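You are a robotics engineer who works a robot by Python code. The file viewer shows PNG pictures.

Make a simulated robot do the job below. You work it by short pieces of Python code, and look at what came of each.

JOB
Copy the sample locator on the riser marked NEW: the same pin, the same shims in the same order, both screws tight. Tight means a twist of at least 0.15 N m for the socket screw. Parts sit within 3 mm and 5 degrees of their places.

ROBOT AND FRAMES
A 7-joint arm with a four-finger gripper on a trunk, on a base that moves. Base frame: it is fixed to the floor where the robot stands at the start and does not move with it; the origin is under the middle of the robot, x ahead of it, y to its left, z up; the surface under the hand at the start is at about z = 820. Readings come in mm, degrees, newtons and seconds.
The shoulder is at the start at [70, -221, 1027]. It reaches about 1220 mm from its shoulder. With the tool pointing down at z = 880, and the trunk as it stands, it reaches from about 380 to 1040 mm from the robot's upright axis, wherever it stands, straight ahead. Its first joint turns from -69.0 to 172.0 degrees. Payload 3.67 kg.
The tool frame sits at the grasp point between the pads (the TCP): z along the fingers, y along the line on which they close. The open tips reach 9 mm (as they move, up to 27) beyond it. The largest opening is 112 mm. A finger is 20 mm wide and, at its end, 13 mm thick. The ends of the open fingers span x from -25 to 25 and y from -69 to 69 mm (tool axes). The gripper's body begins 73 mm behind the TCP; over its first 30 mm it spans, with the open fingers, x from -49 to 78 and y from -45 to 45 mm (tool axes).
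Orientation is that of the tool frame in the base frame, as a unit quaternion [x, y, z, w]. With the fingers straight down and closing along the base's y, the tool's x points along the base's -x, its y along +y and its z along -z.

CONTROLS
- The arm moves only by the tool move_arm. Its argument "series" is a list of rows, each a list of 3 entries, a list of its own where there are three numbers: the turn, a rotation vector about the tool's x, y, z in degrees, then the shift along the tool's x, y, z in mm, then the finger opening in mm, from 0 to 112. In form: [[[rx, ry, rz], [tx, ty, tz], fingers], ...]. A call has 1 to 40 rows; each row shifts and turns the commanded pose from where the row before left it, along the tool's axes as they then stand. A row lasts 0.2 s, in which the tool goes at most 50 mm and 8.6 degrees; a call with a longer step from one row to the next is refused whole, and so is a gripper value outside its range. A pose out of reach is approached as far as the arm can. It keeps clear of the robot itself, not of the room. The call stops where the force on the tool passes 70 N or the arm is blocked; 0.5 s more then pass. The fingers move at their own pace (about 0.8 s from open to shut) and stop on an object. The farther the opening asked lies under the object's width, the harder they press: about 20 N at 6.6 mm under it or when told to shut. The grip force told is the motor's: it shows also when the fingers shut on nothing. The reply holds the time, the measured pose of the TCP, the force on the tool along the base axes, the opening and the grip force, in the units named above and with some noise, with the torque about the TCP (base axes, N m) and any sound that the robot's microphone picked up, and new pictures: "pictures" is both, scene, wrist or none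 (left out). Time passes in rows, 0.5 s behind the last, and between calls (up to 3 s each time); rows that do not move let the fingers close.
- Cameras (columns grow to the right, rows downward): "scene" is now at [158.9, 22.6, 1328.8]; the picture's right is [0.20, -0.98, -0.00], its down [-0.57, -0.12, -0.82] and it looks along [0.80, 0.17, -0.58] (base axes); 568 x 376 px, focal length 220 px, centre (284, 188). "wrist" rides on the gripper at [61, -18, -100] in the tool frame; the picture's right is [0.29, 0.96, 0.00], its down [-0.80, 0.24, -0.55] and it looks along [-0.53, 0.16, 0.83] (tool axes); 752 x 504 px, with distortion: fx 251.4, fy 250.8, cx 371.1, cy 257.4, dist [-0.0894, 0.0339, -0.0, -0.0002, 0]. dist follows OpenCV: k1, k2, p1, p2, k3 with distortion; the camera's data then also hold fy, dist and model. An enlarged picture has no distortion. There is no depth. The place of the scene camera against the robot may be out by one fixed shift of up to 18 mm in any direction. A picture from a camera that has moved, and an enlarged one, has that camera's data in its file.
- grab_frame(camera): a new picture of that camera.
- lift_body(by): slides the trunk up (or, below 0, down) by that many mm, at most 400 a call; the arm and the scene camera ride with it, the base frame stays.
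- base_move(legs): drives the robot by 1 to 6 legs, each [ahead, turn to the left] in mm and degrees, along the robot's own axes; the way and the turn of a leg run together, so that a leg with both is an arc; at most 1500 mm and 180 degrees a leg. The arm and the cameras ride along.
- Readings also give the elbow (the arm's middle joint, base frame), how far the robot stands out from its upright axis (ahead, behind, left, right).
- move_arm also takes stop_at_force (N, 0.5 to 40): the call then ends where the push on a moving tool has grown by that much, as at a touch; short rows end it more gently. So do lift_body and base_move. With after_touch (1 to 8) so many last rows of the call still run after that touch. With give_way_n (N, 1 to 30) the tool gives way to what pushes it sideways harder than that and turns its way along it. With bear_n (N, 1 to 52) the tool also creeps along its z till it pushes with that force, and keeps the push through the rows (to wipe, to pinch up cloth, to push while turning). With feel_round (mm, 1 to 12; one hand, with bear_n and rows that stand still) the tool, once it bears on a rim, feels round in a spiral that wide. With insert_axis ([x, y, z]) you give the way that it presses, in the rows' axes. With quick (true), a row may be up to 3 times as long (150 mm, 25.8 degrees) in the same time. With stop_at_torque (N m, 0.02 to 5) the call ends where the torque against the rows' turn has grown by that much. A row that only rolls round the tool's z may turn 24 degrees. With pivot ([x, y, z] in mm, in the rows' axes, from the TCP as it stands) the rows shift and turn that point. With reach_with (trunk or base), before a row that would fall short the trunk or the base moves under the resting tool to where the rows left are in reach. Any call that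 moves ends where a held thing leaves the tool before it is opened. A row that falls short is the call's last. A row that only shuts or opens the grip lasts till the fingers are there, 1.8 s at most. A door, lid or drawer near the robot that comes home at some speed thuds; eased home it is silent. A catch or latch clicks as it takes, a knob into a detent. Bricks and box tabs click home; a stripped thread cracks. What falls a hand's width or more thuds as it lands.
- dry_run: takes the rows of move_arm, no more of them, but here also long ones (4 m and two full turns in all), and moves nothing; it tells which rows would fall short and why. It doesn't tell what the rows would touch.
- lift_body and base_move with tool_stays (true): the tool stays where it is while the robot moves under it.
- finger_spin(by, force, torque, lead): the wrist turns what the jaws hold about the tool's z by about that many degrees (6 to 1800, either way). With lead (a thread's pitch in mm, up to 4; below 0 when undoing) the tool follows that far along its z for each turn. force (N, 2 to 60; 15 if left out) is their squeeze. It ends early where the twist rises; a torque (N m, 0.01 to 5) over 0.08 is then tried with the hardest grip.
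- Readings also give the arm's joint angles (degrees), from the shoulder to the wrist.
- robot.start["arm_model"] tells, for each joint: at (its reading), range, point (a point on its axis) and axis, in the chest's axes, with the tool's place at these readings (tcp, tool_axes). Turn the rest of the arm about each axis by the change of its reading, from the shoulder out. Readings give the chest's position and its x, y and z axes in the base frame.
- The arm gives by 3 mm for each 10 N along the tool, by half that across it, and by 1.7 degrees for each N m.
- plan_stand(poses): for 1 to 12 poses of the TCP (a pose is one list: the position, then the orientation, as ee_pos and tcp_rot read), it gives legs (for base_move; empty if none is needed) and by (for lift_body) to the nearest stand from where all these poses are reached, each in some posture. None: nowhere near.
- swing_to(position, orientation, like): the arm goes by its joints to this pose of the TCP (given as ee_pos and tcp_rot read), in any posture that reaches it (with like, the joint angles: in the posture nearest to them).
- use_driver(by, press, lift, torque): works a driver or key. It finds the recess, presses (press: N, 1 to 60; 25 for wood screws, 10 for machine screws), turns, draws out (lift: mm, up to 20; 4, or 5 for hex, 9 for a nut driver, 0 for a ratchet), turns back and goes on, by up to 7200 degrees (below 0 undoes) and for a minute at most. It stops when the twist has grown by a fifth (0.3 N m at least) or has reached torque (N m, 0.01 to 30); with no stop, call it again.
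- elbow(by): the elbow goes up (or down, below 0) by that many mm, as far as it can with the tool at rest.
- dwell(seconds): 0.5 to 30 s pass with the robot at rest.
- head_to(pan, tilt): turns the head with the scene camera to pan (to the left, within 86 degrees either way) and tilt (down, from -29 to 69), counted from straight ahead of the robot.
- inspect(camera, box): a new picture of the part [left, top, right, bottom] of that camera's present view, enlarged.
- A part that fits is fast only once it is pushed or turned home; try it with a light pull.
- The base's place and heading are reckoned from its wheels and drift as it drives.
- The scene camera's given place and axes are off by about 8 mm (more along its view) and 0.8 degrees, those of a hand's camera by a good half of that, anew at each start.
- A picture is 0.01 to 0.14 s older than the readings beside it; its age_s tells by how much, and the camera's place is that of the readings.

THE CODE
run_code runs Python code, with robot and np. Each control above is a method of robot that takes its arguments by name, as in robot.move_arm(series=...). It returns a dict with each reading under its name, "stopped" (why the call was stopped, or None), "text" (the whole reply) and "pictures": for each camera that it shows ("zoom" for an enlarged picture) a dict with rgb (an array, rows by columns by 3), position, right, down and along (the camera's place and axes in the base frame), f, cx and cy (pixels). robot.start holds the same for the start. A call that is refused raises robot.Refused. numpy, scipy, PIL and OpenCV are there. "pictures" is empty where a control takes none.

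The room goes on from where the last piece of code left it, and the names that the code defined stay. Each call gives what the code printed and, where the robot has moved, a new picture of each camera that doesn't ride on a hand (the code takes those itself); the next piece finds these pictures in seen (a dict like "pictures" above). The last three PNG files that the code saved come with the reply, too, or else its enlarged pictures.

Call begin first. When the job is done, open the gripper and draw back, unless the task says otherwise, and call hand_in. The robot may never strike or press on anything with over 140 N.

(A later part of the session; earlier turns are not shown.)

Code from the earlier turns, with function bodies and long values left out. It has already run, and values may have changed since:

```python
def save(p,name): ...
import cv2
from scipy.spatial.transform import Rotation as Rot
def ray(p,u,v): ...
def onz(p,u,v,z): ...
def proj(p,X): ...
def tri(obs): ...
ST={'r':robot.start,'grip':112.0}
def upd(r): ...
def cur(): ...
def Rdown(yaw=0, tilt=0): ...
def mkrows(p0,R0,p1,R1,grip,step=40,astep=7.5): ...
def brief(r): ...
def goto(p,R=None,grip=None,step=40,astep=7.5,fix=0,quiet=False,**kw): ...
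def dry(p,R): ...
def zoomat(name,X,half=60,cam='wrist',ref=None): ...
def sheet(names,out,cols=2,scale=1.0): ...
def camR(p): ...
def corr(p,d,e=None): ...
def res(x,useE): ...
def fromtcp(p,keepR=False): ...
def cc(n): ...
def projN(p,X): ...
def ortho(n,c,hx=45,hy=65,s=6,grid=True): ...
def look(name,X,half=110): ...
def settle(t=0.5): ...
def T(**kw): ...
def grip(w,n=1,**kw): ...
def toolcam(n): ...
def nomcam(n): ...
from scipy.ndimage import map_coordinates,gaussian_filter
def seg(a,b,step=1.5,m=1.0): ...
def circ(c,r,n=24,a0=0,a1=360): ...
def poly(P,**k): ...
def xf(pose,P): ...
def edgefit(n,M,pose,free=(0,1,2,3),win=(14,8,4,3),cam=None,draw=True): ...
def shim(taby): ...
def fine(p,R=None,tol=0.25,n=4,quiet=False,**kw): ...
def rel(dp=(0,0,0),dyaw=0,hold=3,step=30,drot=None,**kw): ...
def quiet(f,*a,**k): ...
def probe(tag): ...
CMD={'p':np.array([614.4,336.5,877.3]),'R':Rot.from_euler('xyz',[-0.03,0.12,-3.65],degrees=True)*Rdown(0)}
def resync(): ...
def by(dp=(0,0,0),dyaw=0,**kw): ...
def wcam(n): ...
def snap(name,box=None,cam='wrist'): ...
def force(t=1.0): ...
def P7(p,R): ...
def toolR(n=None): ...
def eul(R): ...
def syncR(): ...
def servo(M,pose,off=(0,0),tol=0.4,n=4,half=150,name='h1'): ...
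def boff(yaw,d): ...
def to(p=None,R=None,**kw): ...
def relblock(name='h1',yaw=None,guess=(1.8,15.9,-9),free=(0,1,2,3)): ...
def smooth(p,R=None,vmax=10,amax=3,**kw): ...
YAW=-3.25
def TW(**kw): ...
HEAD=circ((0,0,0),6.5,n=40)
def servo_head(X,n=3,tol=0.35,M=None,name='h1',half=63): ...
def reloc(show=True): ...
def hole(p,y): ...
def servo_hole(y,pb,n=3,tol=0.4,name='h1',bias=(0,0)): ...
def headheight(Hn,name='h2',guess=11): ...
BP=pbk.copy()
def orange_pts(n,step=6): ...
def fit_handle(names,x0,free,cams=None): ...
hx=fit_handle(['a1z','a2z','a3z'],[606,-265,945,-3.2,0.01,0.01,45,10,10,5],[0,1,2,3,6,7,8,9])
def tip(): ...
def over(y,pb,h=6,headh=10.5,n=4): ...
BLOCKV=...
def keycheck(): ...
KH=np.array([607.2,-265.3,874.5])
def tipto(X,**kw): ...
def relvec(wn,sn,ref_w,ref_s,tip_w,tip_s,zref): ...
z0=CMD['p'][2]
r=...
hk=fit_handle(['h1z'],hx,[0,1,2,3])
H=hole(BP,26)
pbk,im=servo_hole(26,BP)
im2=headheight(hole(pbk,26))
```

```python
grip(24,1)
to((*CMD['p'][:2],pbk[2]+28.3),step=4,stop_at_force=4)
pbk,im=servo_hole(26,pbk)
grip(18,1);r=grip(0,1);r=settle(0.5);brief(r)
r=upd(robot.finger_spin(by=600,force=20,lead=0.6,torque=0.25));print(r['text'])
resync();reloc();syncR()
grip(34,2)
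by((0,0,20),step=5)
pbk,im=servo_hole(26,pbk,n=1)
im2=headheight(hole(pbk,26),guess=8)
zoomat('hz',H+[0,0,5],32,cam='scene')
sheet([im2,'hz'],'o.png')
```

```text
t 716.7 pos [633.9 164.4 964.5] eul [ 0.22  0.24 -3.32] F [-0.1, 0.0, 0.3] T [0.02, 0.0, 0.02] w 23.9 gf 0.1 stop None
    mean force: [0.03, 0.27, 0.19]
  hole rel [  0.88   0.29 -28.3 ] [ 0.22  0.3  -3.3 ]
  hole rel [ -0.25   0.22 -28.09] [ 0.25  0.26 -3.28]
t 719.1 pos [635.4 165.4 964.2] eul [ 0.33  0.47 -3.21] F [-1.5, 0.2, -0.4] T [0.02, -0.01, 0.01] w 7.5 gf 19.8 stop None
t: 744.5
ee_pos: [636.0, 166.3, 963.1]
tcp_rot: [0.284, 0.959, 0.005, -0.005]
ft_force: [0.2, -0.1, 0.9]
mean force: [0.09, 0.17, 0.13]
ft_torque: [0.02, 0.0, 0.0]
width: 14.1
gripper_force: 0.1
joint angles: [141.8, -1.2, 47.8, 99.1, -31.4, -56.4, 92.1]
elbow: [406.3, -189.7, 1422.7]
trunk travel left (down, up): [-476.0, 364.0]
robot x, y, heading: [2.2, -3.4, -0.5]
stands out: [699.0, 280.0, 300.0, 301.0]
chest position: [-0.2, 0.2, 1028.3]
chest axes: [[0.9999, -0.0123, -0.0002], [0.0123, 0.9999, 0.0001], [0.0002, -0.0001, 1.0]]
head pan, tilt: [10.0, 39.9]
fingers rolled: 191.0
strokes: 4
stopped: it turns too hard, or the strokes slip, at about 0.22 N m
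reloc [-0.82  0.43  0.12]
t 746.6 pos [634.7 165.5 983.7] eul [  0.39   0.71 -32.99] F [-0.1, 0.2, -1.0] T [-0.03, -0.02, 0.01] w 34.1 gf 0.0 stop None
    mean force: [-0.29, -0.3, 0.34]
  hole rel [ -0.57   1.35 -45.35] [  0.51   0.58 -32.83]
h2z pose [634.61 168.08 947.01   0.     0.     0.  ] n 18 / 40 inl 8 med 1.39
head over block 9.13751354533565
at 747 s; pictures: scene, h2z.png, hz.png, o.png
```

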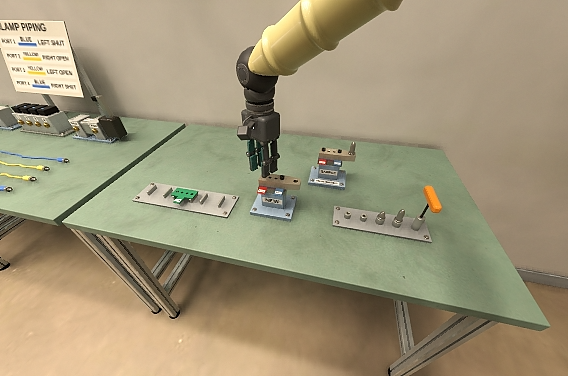

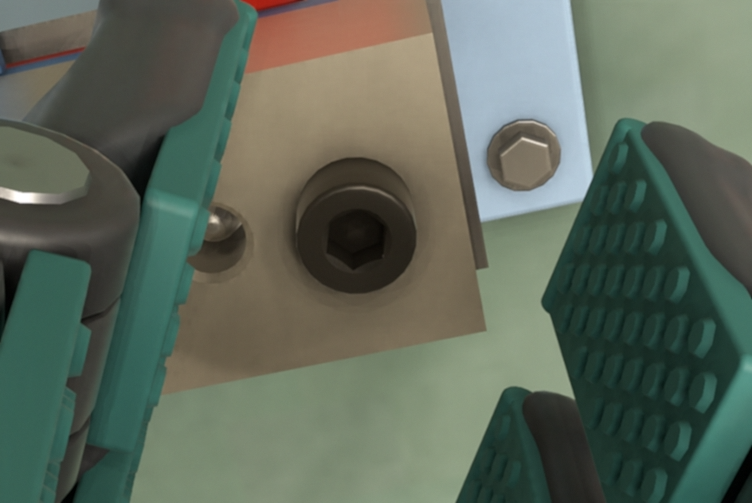

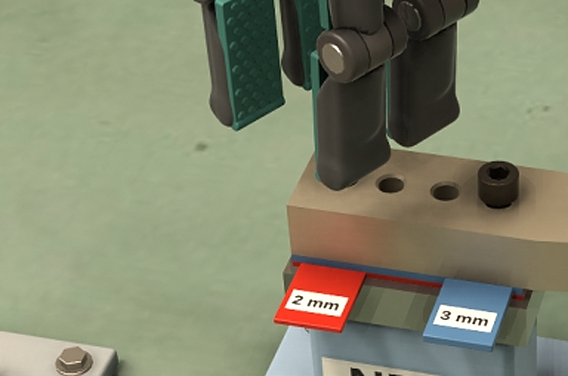

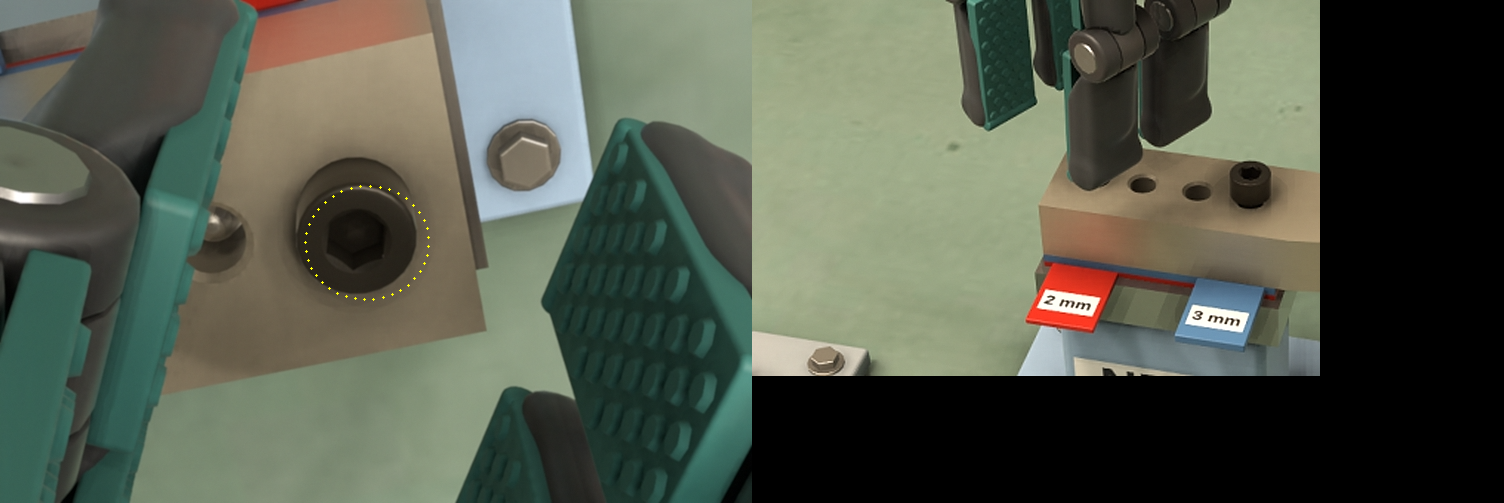

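```python
H=hole(BP,-26)
to(CMD['p']+[0,0,5],Rdown(YAW),show=False)
grip(24,1)
to((H[0],H[1],985),step=12,show=False);reloc();syncR()
to(None,Rdown(YAW),show=False)
pbk,im=servo_hole(-26,BP)
to((*CMD['p'][:2],pbk[2]+28.8),step=4,stop_at_force=4)
pbk,im=servo_hole(-26,pbk)
grip(18,1);r=grip(0,1);r=settle(0.5);brief(r)
r=upd(robot.finger_spin(by=1000,force=20,lead=0.6,torque=0.25));print(r['text'])
resync();reloc();syncR()
grip(30,2)
by((0,0,22),step=5)
to((665,141,1000),Rdown(YAW))
look('h1',(630,135,936),130)
pbk,im=edgefit('h1z',BLOCKV,BP[:4])
zoomat('hz',BP[:3]+[0,0,5],32,cam='scene')
sheet([im,'hz'],'o.png')
```

```text
reloc [-1.1   0.08  0.06]
  hole rel [  1.1   -0.57 -48.72] [-0.24  0.02 -3.17]
  hole rel [ -0.31   1.29 -48.85] [-0.24  0.11 -3.24]
  hole rel [  0.17  -0.73 -48.77] [-0.25 -0.05 -3.16]
t 753.9 pos [632.  114.7 967. ] eul [-0.12  0.11 -3.09] F [0.1, -1.5, -0.6] T [0.01, -0.02, 0.02] w 23.8 gf 0.1 stop None
    mean force: [0.23, -0.11, 0.24]
  hole rel [  0.19  -1.09 -30.1 ] [-0.2   0.01 -3.14]
  hole rel [ -0.25   0.   -30.12] [-0.26 -0.   -3.22]
t 756.3 pos [631.3 114.2 967.5] eul [ 0.34  0.12 -3.32] F [2.5, 0.9, 0.2] T [0.02, 0.01, 0.03] w 4.4 gf 17.9 stop None
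t: 816.6
ee_pos: [632.5, 113.4, 961.9]
tcp_rot: [0.458, 0.889, 0.0, -0.006]
ft_force: [0.5, -0.6, -0.4]
mean force: [-0.13, 0.08, 0.15]
ft_torque: [-0.02, 0.0, -0.02]
width: 13.0
gripper_force: 0.1
joint angles: [147.4, -1.5, 40.3, 103.4, -23.9, -52.7, 105.0]
elbow: [374.7, -187.2, 1452.7]
trunk travel left (down, up): [-476.0, 364.0]
robot x, y, heading: [2.2, -3.5, -0.5]
stands out: [701.0, 280.0, 300.0, 300.0]
chest position: [1.6, -0.6, 1027.5]
chest axes: [[0.9999, -0.0123, -0.0002], [0.0123, 0.9999, 0.0001], [0.0002, -0.0001, 1.0]]
head pan, tilt: [10.0, 39.9]
fingers rolled: 730.0
strokes: 7
stopped: it turns too hard, or the strokes slip, at about 0.22 N m
reloc [-0.52  1.06  0.67]
t 818.9 pos [632.5 114.  988.1] eul [ -0.37   0.71 -54.52] F [-0.3, -0.4, 0.4] T [-0.03, 0.03, -0.02] w 29.8 gf 0.0 stop None
    mean force: [-0.24, 0.54, 0.4]
t 821.0 pos [ 665.4  140.5 1002.2] eul [-0.01  0.23 -3.32] F [0.1, -0.3, 0.3] T [0.02, 0.01, 0.01] w 29.8 gf 0.0 stop None
    mean force: [0.03, 0.09, -0.19]
h1z pose [633.79 140.18 934.12  -3.64   0.     0.  ] n 362 / 362 inl 314 med 0.25
at 821 s; pictures: scene, h1z.png, hz.png, o.png
```

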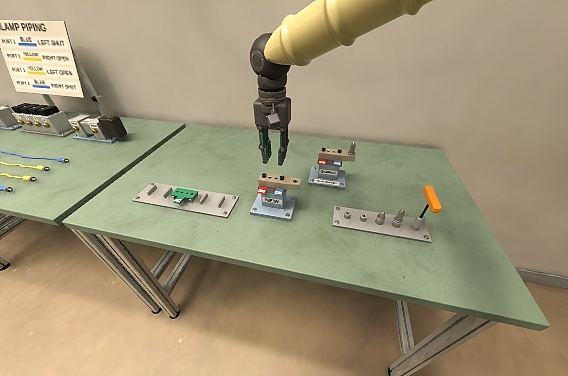

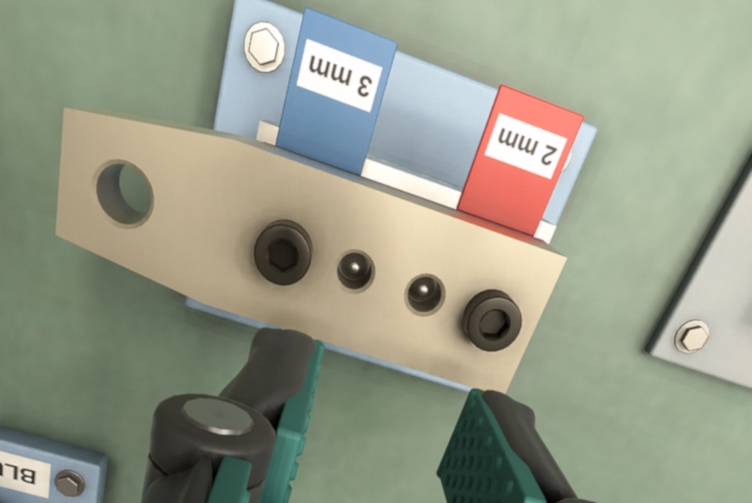

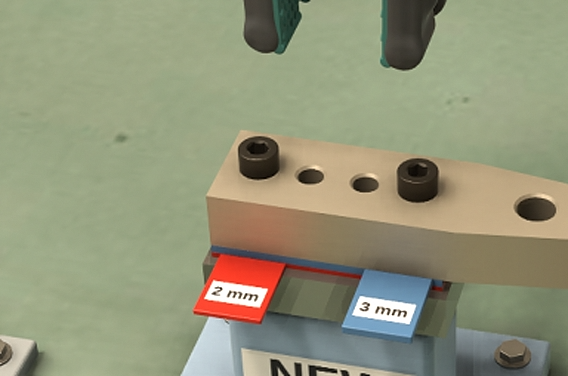

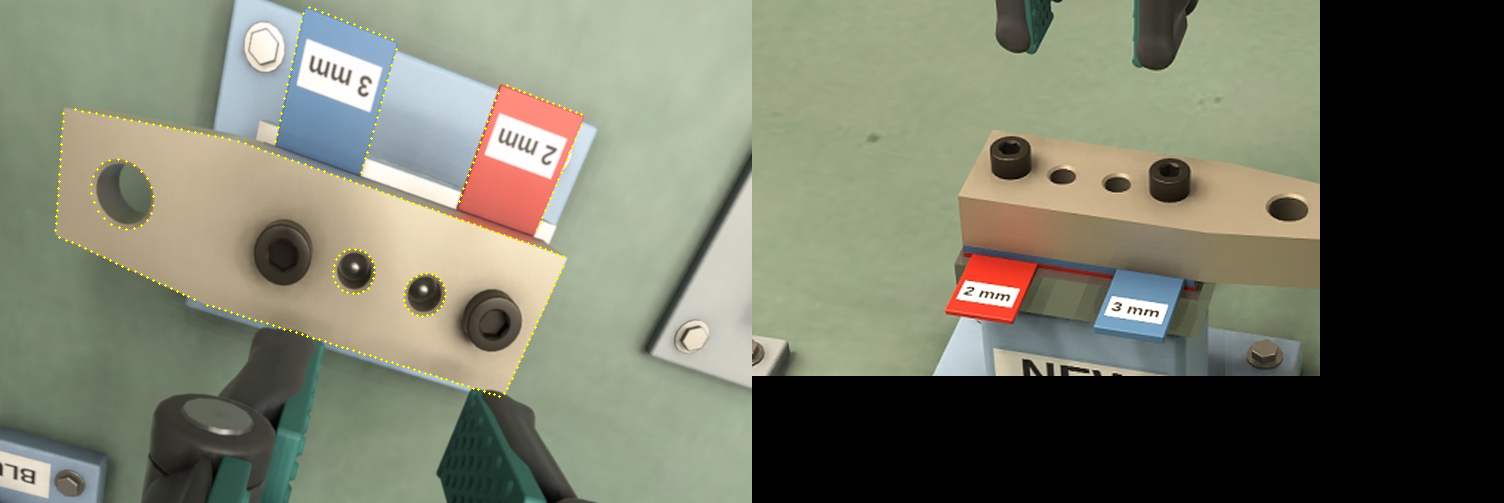

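```python
BP=pbk.copy()
def hexM(af=6.2):
    r=af/2/np.cos(np.pi/6);return poly([(r*np.cos(a),r*np.sin(a),0) for a in np.radians(np.arange(0,360,60))],step=0.5,m=0.5)
def hexangle(y,name):
    Hh=hole(BP,y)+[0,0,8]
    look(name,Hh,63)
    ph,_=quiet(edgefit,name+'z',HEAD,(*Hh,0),free=(0,1),win=(14,8,4,3))
    im=ortho(name+'z',ph[:3],9,9,s=25,grid=False)
    g=gaussian_filter(im.astype(float).mean(2),2)
    best=[]
    for a in np.arange(0,60,1.):
        sc=[]
        for af in (5.9,6.1,6.3,6.5):
            M=hexM(af);P=Rot.from_euler('z',a,degrees=True).apply(M[:,:3]);t=Rot.from_euler('z',a,degrees=True).apply(M[:,3:]);nr=np.c_[t[:,1],-t[:,0],t[:,2]]
            s=lambda Q: map_coordinates(g,[(9-Q[:,0])*25,(9-Q[:,1])*25],order=1)
            sc.append(np.abs(s(P+0.2*nr)-s(P-0.2*nr)).mean())
        best.append((max(sc),a,np.argmax(sc)))
    b=max(best);print('hex corner angle',b,'centre',ph[:3]-hole(BP,y))
    im=np.clip(im.astype(float)*2.2,0,255).astype(np.uint8)
    for q in Rot.from_euler('z',b[1],degrees=True).apply(hexM(6.2)[:,:3]): cv2.circle(im,(int((9-q[1])*25),int((9-q[0])*25)),1,(255,255,0),-1)
    return b[1],im
grip(60,1)
to((690,175,1000),Rdown(YAW),show=False)
look('h1',(630,135,936),170);BP,_=edgefit('h1z',BLOCKV,BP[:4])
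A1,i1=hexangle(26,'x1');A2,i2=hexangle(-26,'x2')
sheet([i1,i2],'o.png')
```

```text
h1z pose [633.06 141.16 933.61  -3.61   0.     0.  ] n 353 / 362 inl 308 med 0.25
hex corner angle (np.float64(18.5825426690497), np.float64(5.0), np.int64(0)) centre [-0.09 -0.06  8.  ]
hex corner angle (np.float64(9.247344441587778), np.float64(22.0), np.int64(2)) centre [0.13 0.17 8.  ]
at 823 s; pictures: scene, x2.png, x2z.png, o.png
```

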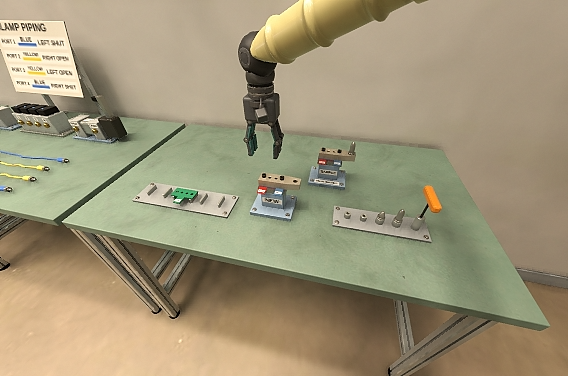

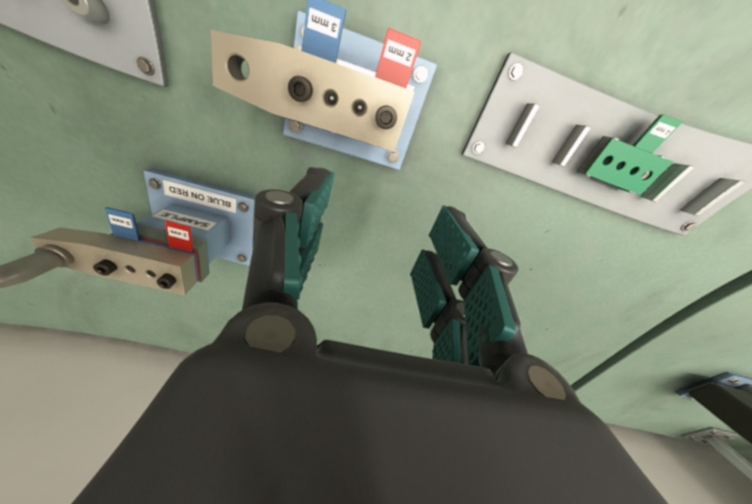

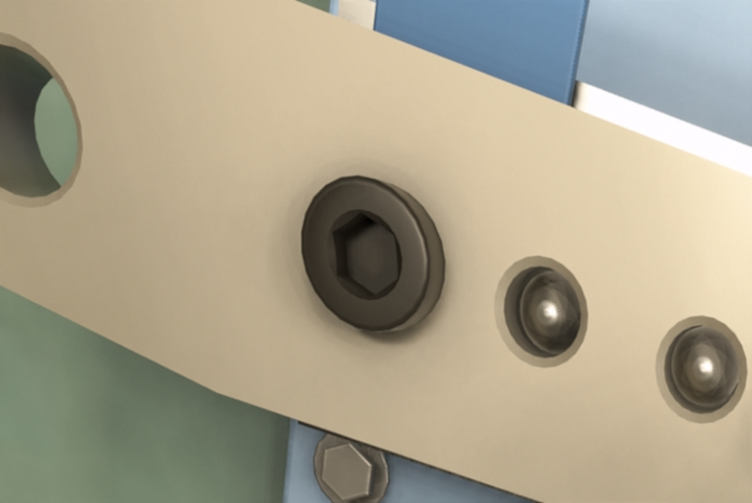

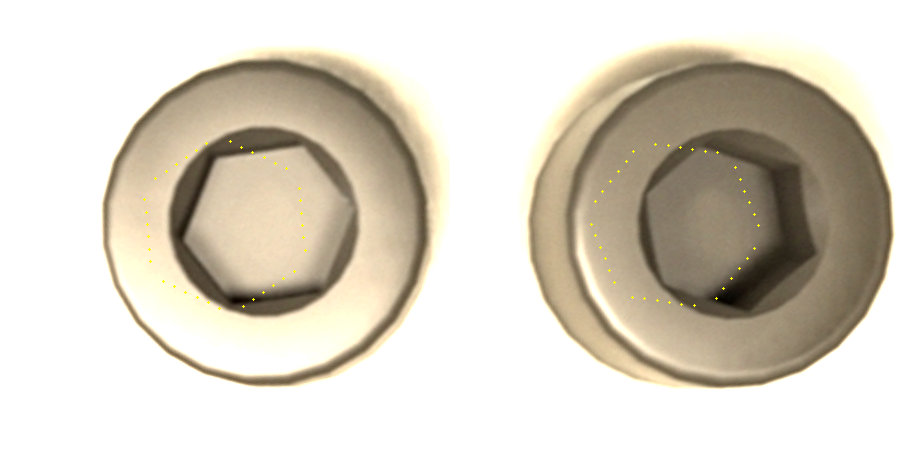

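```python
A1,A2=38.,11.
_look0=look
def look(name,X,half=110):
    settle(0.5);return _look0(name,X,half)
to((660,100,1050),show=False)
grip(40,1)
to((607.5,-266,1050),Rdown(-2.8),show=False);settle(0.5);reloc();syncR()
to((607.5,-266,980),Rdown(-2.8),step=10)
look('h1',hk[:3],150);h2=fit_handle(['h1z'],hk,[0,1,2,3]);print(h2[:3]-CMD['p'])
to((h2[0]-0.6,h2[1],h2[2]+10),step=4,stop_at_force=4)
for i in range(4):
    look('h2',hk[:3],170);h2=fit_handle(['h2z'],h2,[0,1,2,3]);print(h2[:3]-CMD['p'],eul(toolR('h2')))
    e=h2[:2]-[0.6,0]-CMD['p'][:2]
    if np.linalg.norm(e)<0.5 or i==3: break
    by((e[0]*0.8,e[1]*0.8,0),show=False)
grip(26,1);r=grip(0,1);r=settle(0.6);brief(r)
assert r['gripper_force']>15
KEYP=(CMD['p'].copy(),CMD['R'],cur()[0])
r=by((0,0,58),step=4,stop_at_force=6)
robot.head_to(pan=-25,tilt=42)
look('h1',KH,63)
zoomat('hz',KH+[0,0,8],32,cam='scene')
sheet(['h1z','hz'],'o.png')
```

```text
reloc [-0.56 -0.83 -0.75]
t 830.1 pos [ 607.8 -266.3  981.2] eul [-0.11 -0.   -2.86] F [0.2, -0.3, 0.0] T [-0.01, -0.02, 0.01] w 40.1 gf 0.1 stop None
    mean force: [0.31, 0.67, 0.32]
[ 607.36 -266.13  938.88   -2.89    0.01    0.01   42.15    9.62   10.83    6.98] med 0.14 121
[ -0.14  -0.13 -41.12]
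t 832.8 pos [ 606.9 -265.8  949.9] eul [-0.11 -0.   -2.86] F [-0.4, 0.5, 0.0] T [0.0, 0.03, -0.03] w 40.1 gf 0.0 stop None
    mean force: [-0.01, -0.16, -0.23]
[ 607.38 -266.53  937.81   -2.58    0.01    0.01   42.15    9.62   10.83    6.98] med 0.3 161
[  0.62  -0.4  -11.07] [-0.11 -0.06 -2.76]
t 835.1 pos [ 607.4 -264.8  950.3] eul [-0.11 -0.   -2.86] F [-0.1, -0.8, 0.7] T [0.0, 0.01, 0.0] w 19.9 gf 19.8 stop None
t 838.7 pos [ 607.1 -266.1 1008.7] eul [-0.11 -0.   -2.86] F [0.2, -0.6, -0.5] T [0.02, 0.0, 0.02] w 19.9 gf 19.8 stop None
    mean force: [0.25, 0.42, -0.41]
at 841 s; pictures: scene, h1z.png, hz.png, o.png
```

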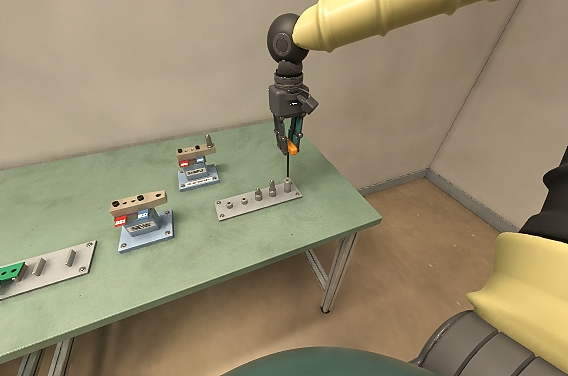

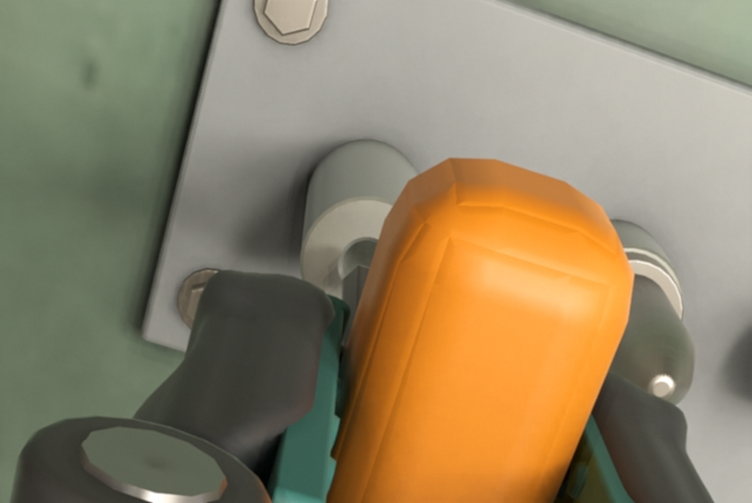

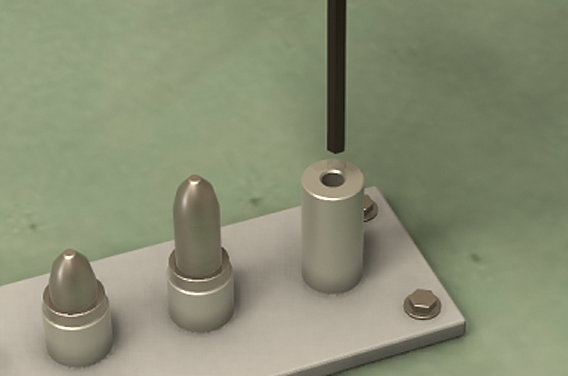

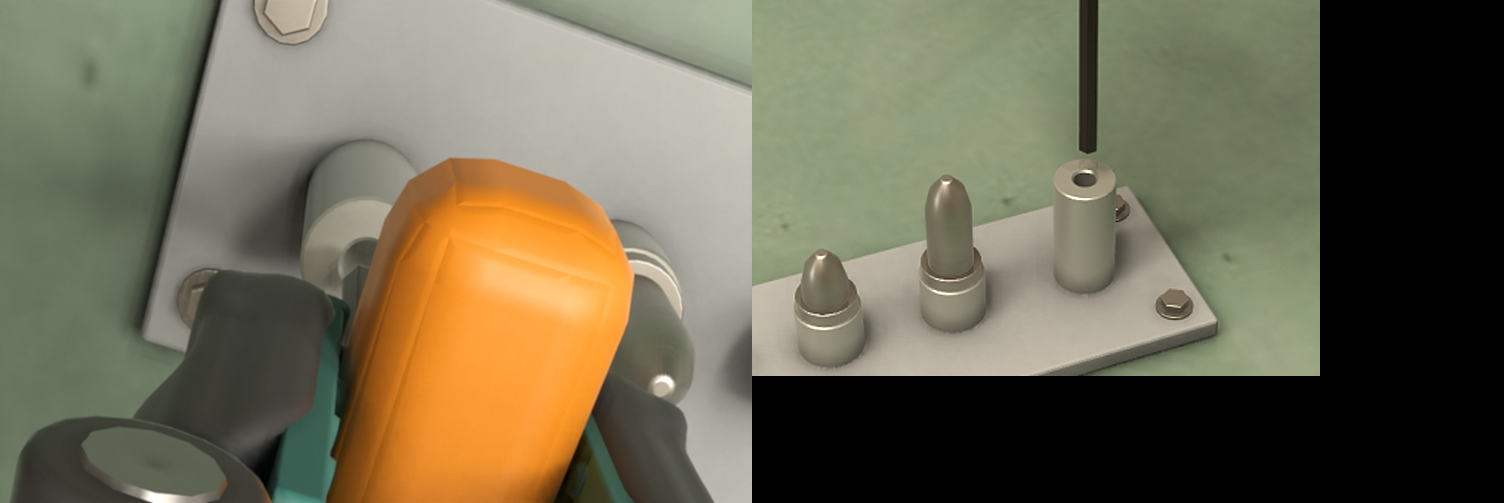

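```python
Xr,Xt=relvec('h1z','hz',(368,267),(332.5,179),(361,288),(335.5,150),874.5)
TIP=toolR('h1z').inv().apply(Xt-CMD['p'])
smooth(CMD['p']+[0,0,90],vmax=15)
robot.head_to(pan=10,tilt=40)
H=hole(BP,26)+[0,0,8];H[2]=944
smooth(H+[0,0,30]-Rdown(8).apply(TIP),Rdown(8),vmax=25);settle(0.5)
reloc();syncR()
smooth(H+[0,13,8]-Rdown(8).apply(TIP),Rdown(8),vmax=6)
look('h1',H,63);print(eul(toolR('h1')))
zoomat('hz',H+[0,0,5],32,cam='scene')
sheet(['h1z','hz'],'o.png')
```

```text
ref [ 607.49 -265.99  874.5 ] tip [ 607.56 -267.12  886.94] tip-ref [ 0.07 -1.13 12.44] [0.08, 0.08] tip in tool [ -0.54  -0.93 119.95]
t 843.1 pos [ 606.9 -264.5 1099.6] eul [-0.11 -0.   -2.86] F [-0.8, -0.9, -0.3] T [-0.03, 0.03, -0.02] w 19.9 gf 19.6 stop None
t 850.7 pos [ 636.3  169.  1096.4] eul [ 0.23 -0.02  7.68] F [0.0, -0.6, -1.1] T [-0.02, -0.01, 0.03] w 19.9 gf 20.1 stop None
reloc [1.05 0.46 2.07]
t 853.3 pos [ 634.9  180.3 1072.4] eul [-0.22  0.13  8.02] F [-0.2, -0.4, -0.1] T [0.0, -0.01, -0.02] w 19.9 gf 20.3 stop None
[-0.21  0.11  8.1 ]
at 854 s; pictures: scene, h1z.png, hz.png, o.png
```

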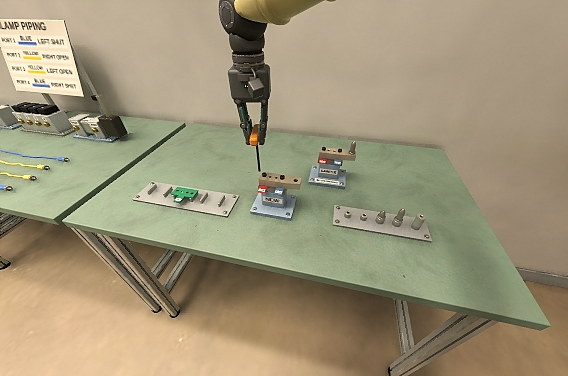

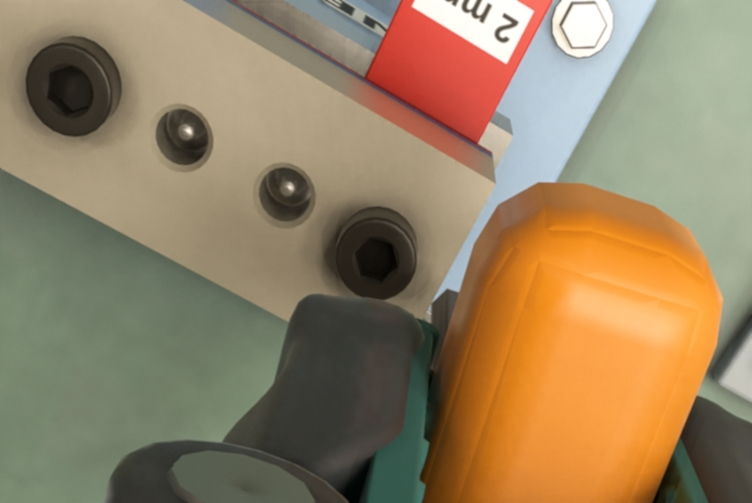

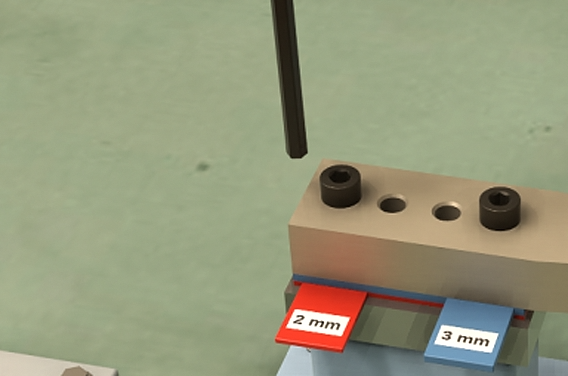

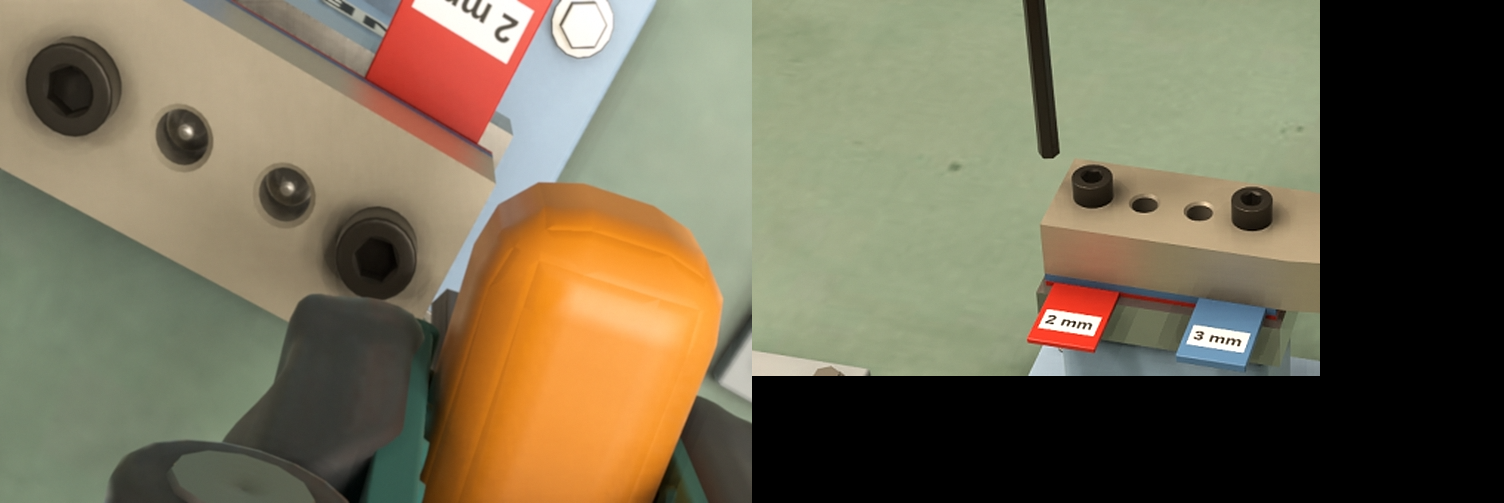

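```python
Xr,Xt=relvec('h1z','hz',(376,260),(340.5,175),(450,310),(297,152),944)
d=Xr+[0,0,2]-Xt
smooth(CMD['p']+[d[0],d[1],0],vmax=4);smooth(CMD['p']+[0,0,d[2]],vmax=3)
look('h1',H,50)
zoomat('hz',H+[0,0,5],24,cam='scene')
sheet(['h1z','hz'],'o.png')
```

```text
ref [634.21 166.33 944.  ] tip [634.35 179.77 951.34] tip-ref [ 0.14 13.44  7.34] [0.29, 0.29] tip in tool [ -0.38  -0.77 120.61]
t 855.5 pos [ 634.8  167.9 1071.8] eul [-0.22  0.13  8.02] F [-0.1, 0.4, -0.7] T [-0.03, -0.02, -0.02] w 19.9 gf 19.6 stop None
t 856.9 pos [ 634.6  166.4 1065.6] eul [-0.22  0.13  8.02] F [0.4, -0.5, -0.6] T [-0.02, 0.03, 0.0] w 19.9 gf 20.1 stop None
at 857 s; pictures: scene, h1z.png, hz.png, o.png
```

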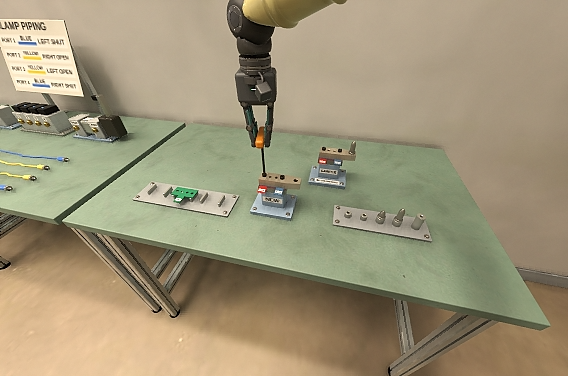

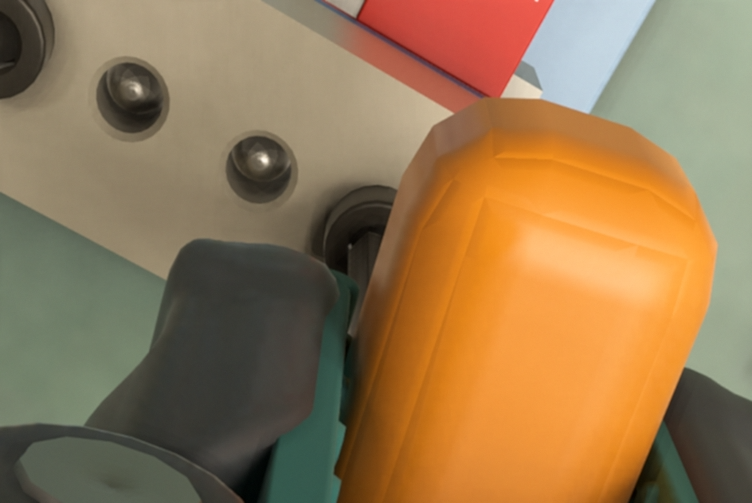

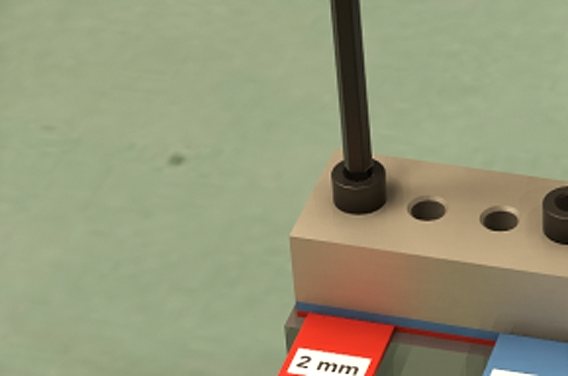

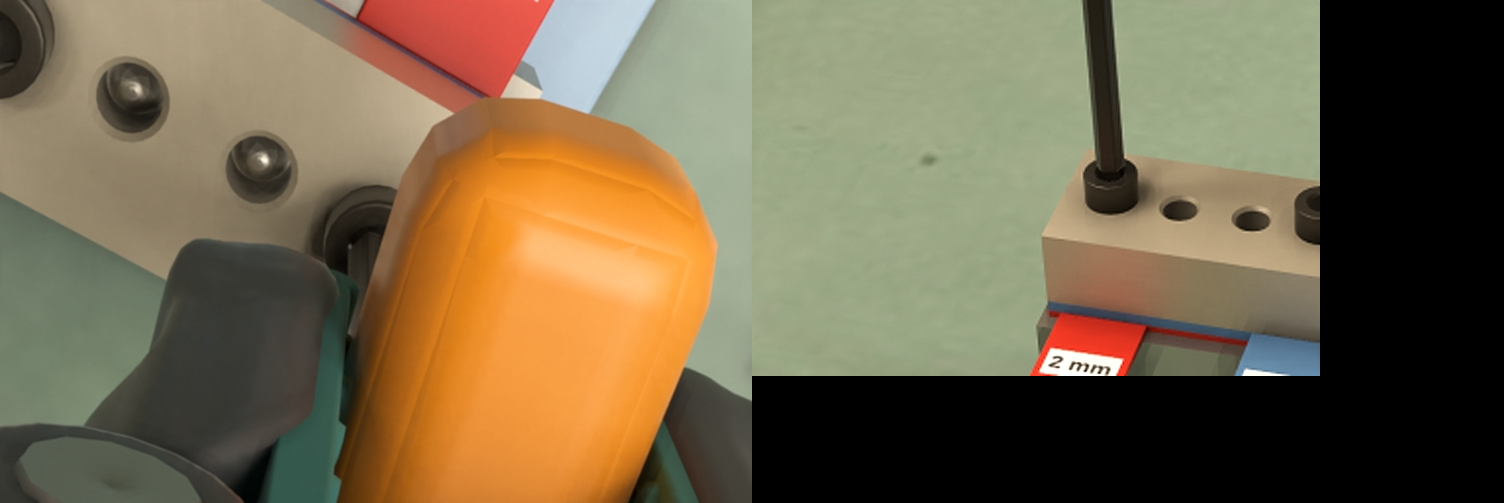

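```python
def tiprel(y,name='h3'):
    look(name,(BP[0]-3,BP[1]-15,936),125)
    pb,im=quiet(edgefit,name+'z',BLOCKV,(BP[0],BP[1],936,BP[3]),win=(20,10,5,3))
    d=CMD['p']+toolR(name).apply(TIP)-hole(pb,y)-[0,0,8];print('  tip rel head top',d,'tool',eul(toolR(name)));return d
TIP=np.array([-0.45,-0.85,120.3])
tiprel(26)
r=by((0,0,-9),step=0.7,stop_at_force=4)
force();tiprel(26)
zoomat('hz',H+[0,0,5],24,cam='scene');look('h1',H,50)
sheet(['h1z','hz'],'o.png')
```

```text
tip rel head top [ 0.12 -0.24  2.53] tool [-0.14  0.05  8.1 ]
t 861.0 pos [ 634.6  167.5 1060.7] eul [-0.22  0.13  8.02] F [1.1, 0.0, 0.2] T [0.0, 0.01, 0.02] w 19.9 gf 19.8 stop stopped in row 13: the force on the tool changed by as much as was asked; the commanded pose now lies on the row's line, as far along as the tool got
mean F [-0.14, 0.34, 0.75] T [0.05, 0.01, 0.03] pos [634.7, 167.5, 1060.7]
  tip rel head top [-0.02 -0.05 -3.95] tool [-0.21  0.14  8.17]
at 863 s; pictures: scene, h1.png, h1z.png, o.png
```

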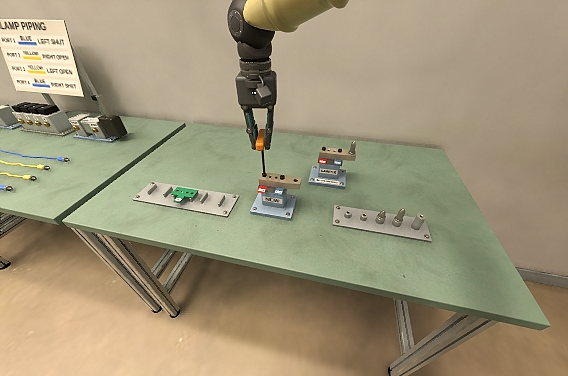

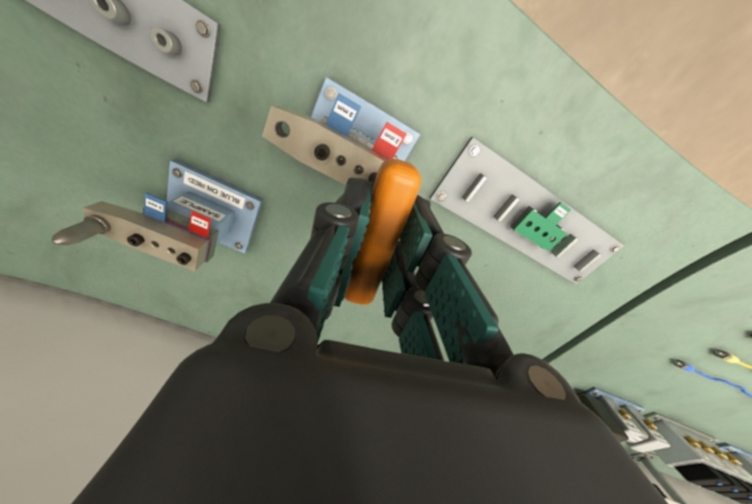

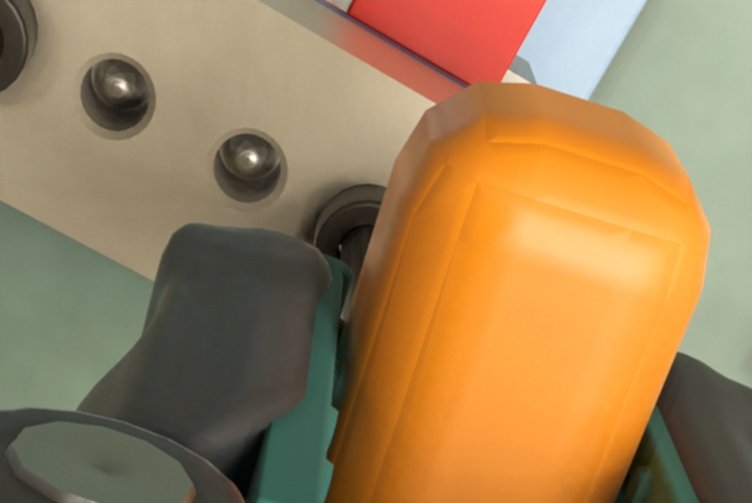

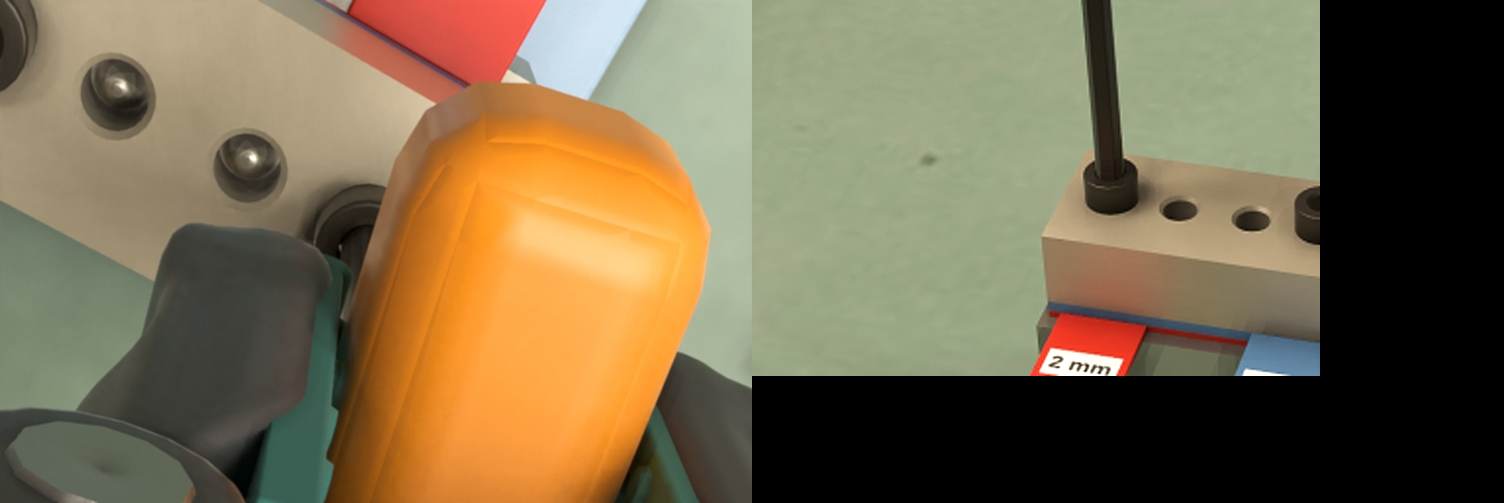

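```python
def tz(n=4):
    T=[];F=[]
    for i in range(n):
        r=upd(robot.move_arm(series=[[[0,0,0],[0,0,0],float(ST['grip'])]]));T.append(r['ft_torque']);F.append(r['ft_force'])
    return np.mean(T,0),np.mean(F,0)
def turn(d):
    R=Rot.from_euler('z',d,degrees=True)*CMD['R'];p=CMD['p']+CMD['R'].apply(TIP)-R.apply(TIP)
    return to(p,R,show=False)
def tighten(target=0.4,maxdeg=60,step=2):
    tot=0
    while tot<maxdeg:
        turn(-step);tot+=step;T,F=tz(3);print(tot,'yaw',eul(toolR())[2].round(1),'T',T,'F',F,'w',ST['r']['width'])
        if T[2]>=target or np.linalg.norm(F[:2])>3: break
    return tot
by((0,0,-1.3),show=False);print(tz())
tot=tighten()
```

```text
(array([ 0.06,  0.03, -0.01]), array([-0.3 ,  0.85,  2.77]))
2 yaw 6.1 T [0.02 0.01 0.02] F [-0.53  0.03  3.43] w 19.9
4 yaw 4.1 T [-0.11 -0.03 -0.02] F [ 0.4  -1.37  0.97] w 19.9
6 yaw 2.1 T [ 0.04 -0.15  0.01] F [1.3 0.6 0.3] w 19.9
8 yaw 0.1 T [ 0.02 -0.14  0.01] F [1.2  0.13 0.23] w 19.9
10 yaw -1.7 T [-0.03 -0.07  0.07] F [ 0.63 -0.77  0.8 ] w 19.9
12 yaw -3.8 T [ 0.09 -0.16  0.09] F [1.7 0.4 0.9] w 19.9
14 yaw -5.9 T [ 0.05 -0.19  0.07] F [ 1.53 -0.17  2.6 ] w 19.9
16 yaw -7.6 T [-0.16 -0.06  0.09] F [ 0.9  -1.93  2.73] w 19.9
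18 yaw -9.8 T [0.04 0.01 0.1 ] F [-0.53 -0.57  0.53] w 19.9
20 yaw -11.9 T [-0.1  -0.01  0.11] F [-0.47 -1.9   0.63] w 19.9
22 yaw -13.8 T [-0.06  0.    0.18] F [-0.2  -1.13  0.6 ] w 19.9
24 yaw -15.9 T [ 0.07 -0.15  0.14] F [ 1.67 -0.27  0.6 ] w 19.9
26 yaw -17.7 T [0.01 0.01 0.16] F [-0.57 -0.87  0.2 ] w 19.9
28 yaw -19.7 T [-0.1   0.01  0.19] F [-0.07 -2.27  0.7 ] w 19.9
30 yaw -21.7 T [-0.01 -0.11  0.13] F [ 0.83 -0.3   0.7 ] w 19.9
32 yaw -23.7 T [-0.06 -0.17  0.21] F [ 1.47 -1.6  -0.03] w 19.9
34 yaw -25.8 T [ 0.04 -0.    0.14] F [-0.4  -0.9   0.13] w 19.9
36 yaw -27.8 T [-0.06 -0.01  0.21] F [-0.07 -1.6   2.63] w 19.9
38 yaw -29.6 T [-0.06 -0.02  0.22] F [ 0.4  -2.    0.63] w 19.9
40 yaw -31.8 T [ 0.   -0.    0.22] F [-0.53 -0.9   3.  ] w 19.9
42 yaw -33.8 T [-0.1  -0.15  0.17] F [ 1.6  -1.57  0.03] w 19.9
44 yaw -35.8 T [ 0.01 -0.1   0.25] F [ 1.13 -1.07  2.8 ] w 19.9
46 yaw -37.7 T [-0.1  -0.02  0.28] F [ 0.17 -2.67  3.73] w 19.9
48 yaw -39.7 T [0.08 0.01 0.27] F [-0.67 -0.57  3.3 ] w 19.9
50 yaw -41.7 T [ 0.01 -0.08  0.27] F [ 0.1 -0.3  3.4] w 19.9
52 yaw -43.9 T [-0.07 -0.04  0.27] F [-0.1  -1.67  3.3 ] w 19.9
54 yaw -45.6 T [-0.05 -0.03  0.29] F [ 0.73 -2.23  3.2 ] w 19.9
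56 yaw -47.7 T [-0.1  -0.06  0.29] F [-0.33 -2.7   0.3 ] w 19.9
58 yaw -49.9 T [-0.07 -0.02  0.29] F [-0.37 -2.03  0.73] w 19.9
60 yaw -51.8 T [-0.06 -0.01  0.28] F [ 0.27 -1.67  2.97] w 20.4
at 914 s; pictures: scene
```

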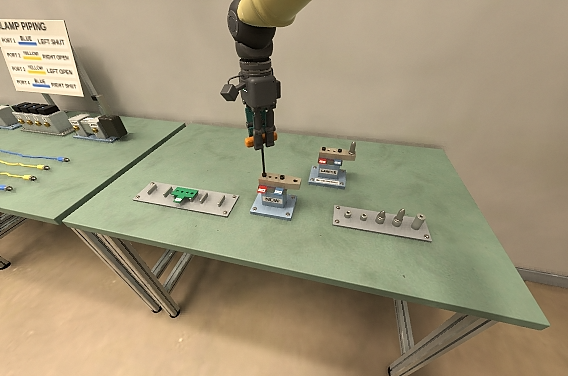

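```python
look('h0',H,120)
for i in range(8):
    turn(1.5);T,F=tz(3);print('yaw',eul(toolR())[2].round(1),'T',T,'F',F,'w',ST['r']['width'])
    if T[2]<0.05: break
r=by((0,0,14),step=1,stop_at_force=6)
smooth(H+[0,14,12]-Rdown(-19).apply(TIP),Rdown(-19),vmax=6)
look('h1',H+[0,-20,0],63);print(eul(toolR('h1')))
zoomat('hz',H+[0,-20,5],32,cam='scene')
im=ortho('h1z',(H[0],H[1]-26,944),12,40,s=16,grid=False)
sheet(['h0z','h1z','hz'],'o.png');sheet([np.clip(im*2.0,0,255).astype(np.uint8)],'o2.png',cols=1)
```

```text
yaw -50.8 T [-0.12  0.01  0.05] F [-0.1  -1.23  3.2 ] w 20.3
t 917.8 pos [ 635.8  166.4 1059.9] eul [ -0.05   0.1  -50.82] F [0.2, -0.5, -2.5] T [0.05, -0.09, 0.06] w 20.3 gf 19.4 stop stopped in row 5: the force on the tool changed by as much as was asked; the commanded pose now lies on the row's line, as far along as the tool got
t 921.6 pos [ 634.2  184.1 1077.6] eul [ -0.28   0.3  -18.89] F [0.6, 0.5, -0.7] T [0.02, 0.03, -0.02] w 20.3 gf 19.9 stop None
[ -0.29   0.15 -18.8 ]
at 922 s; pictures: scene, hz.png, o.png, o2.png
```

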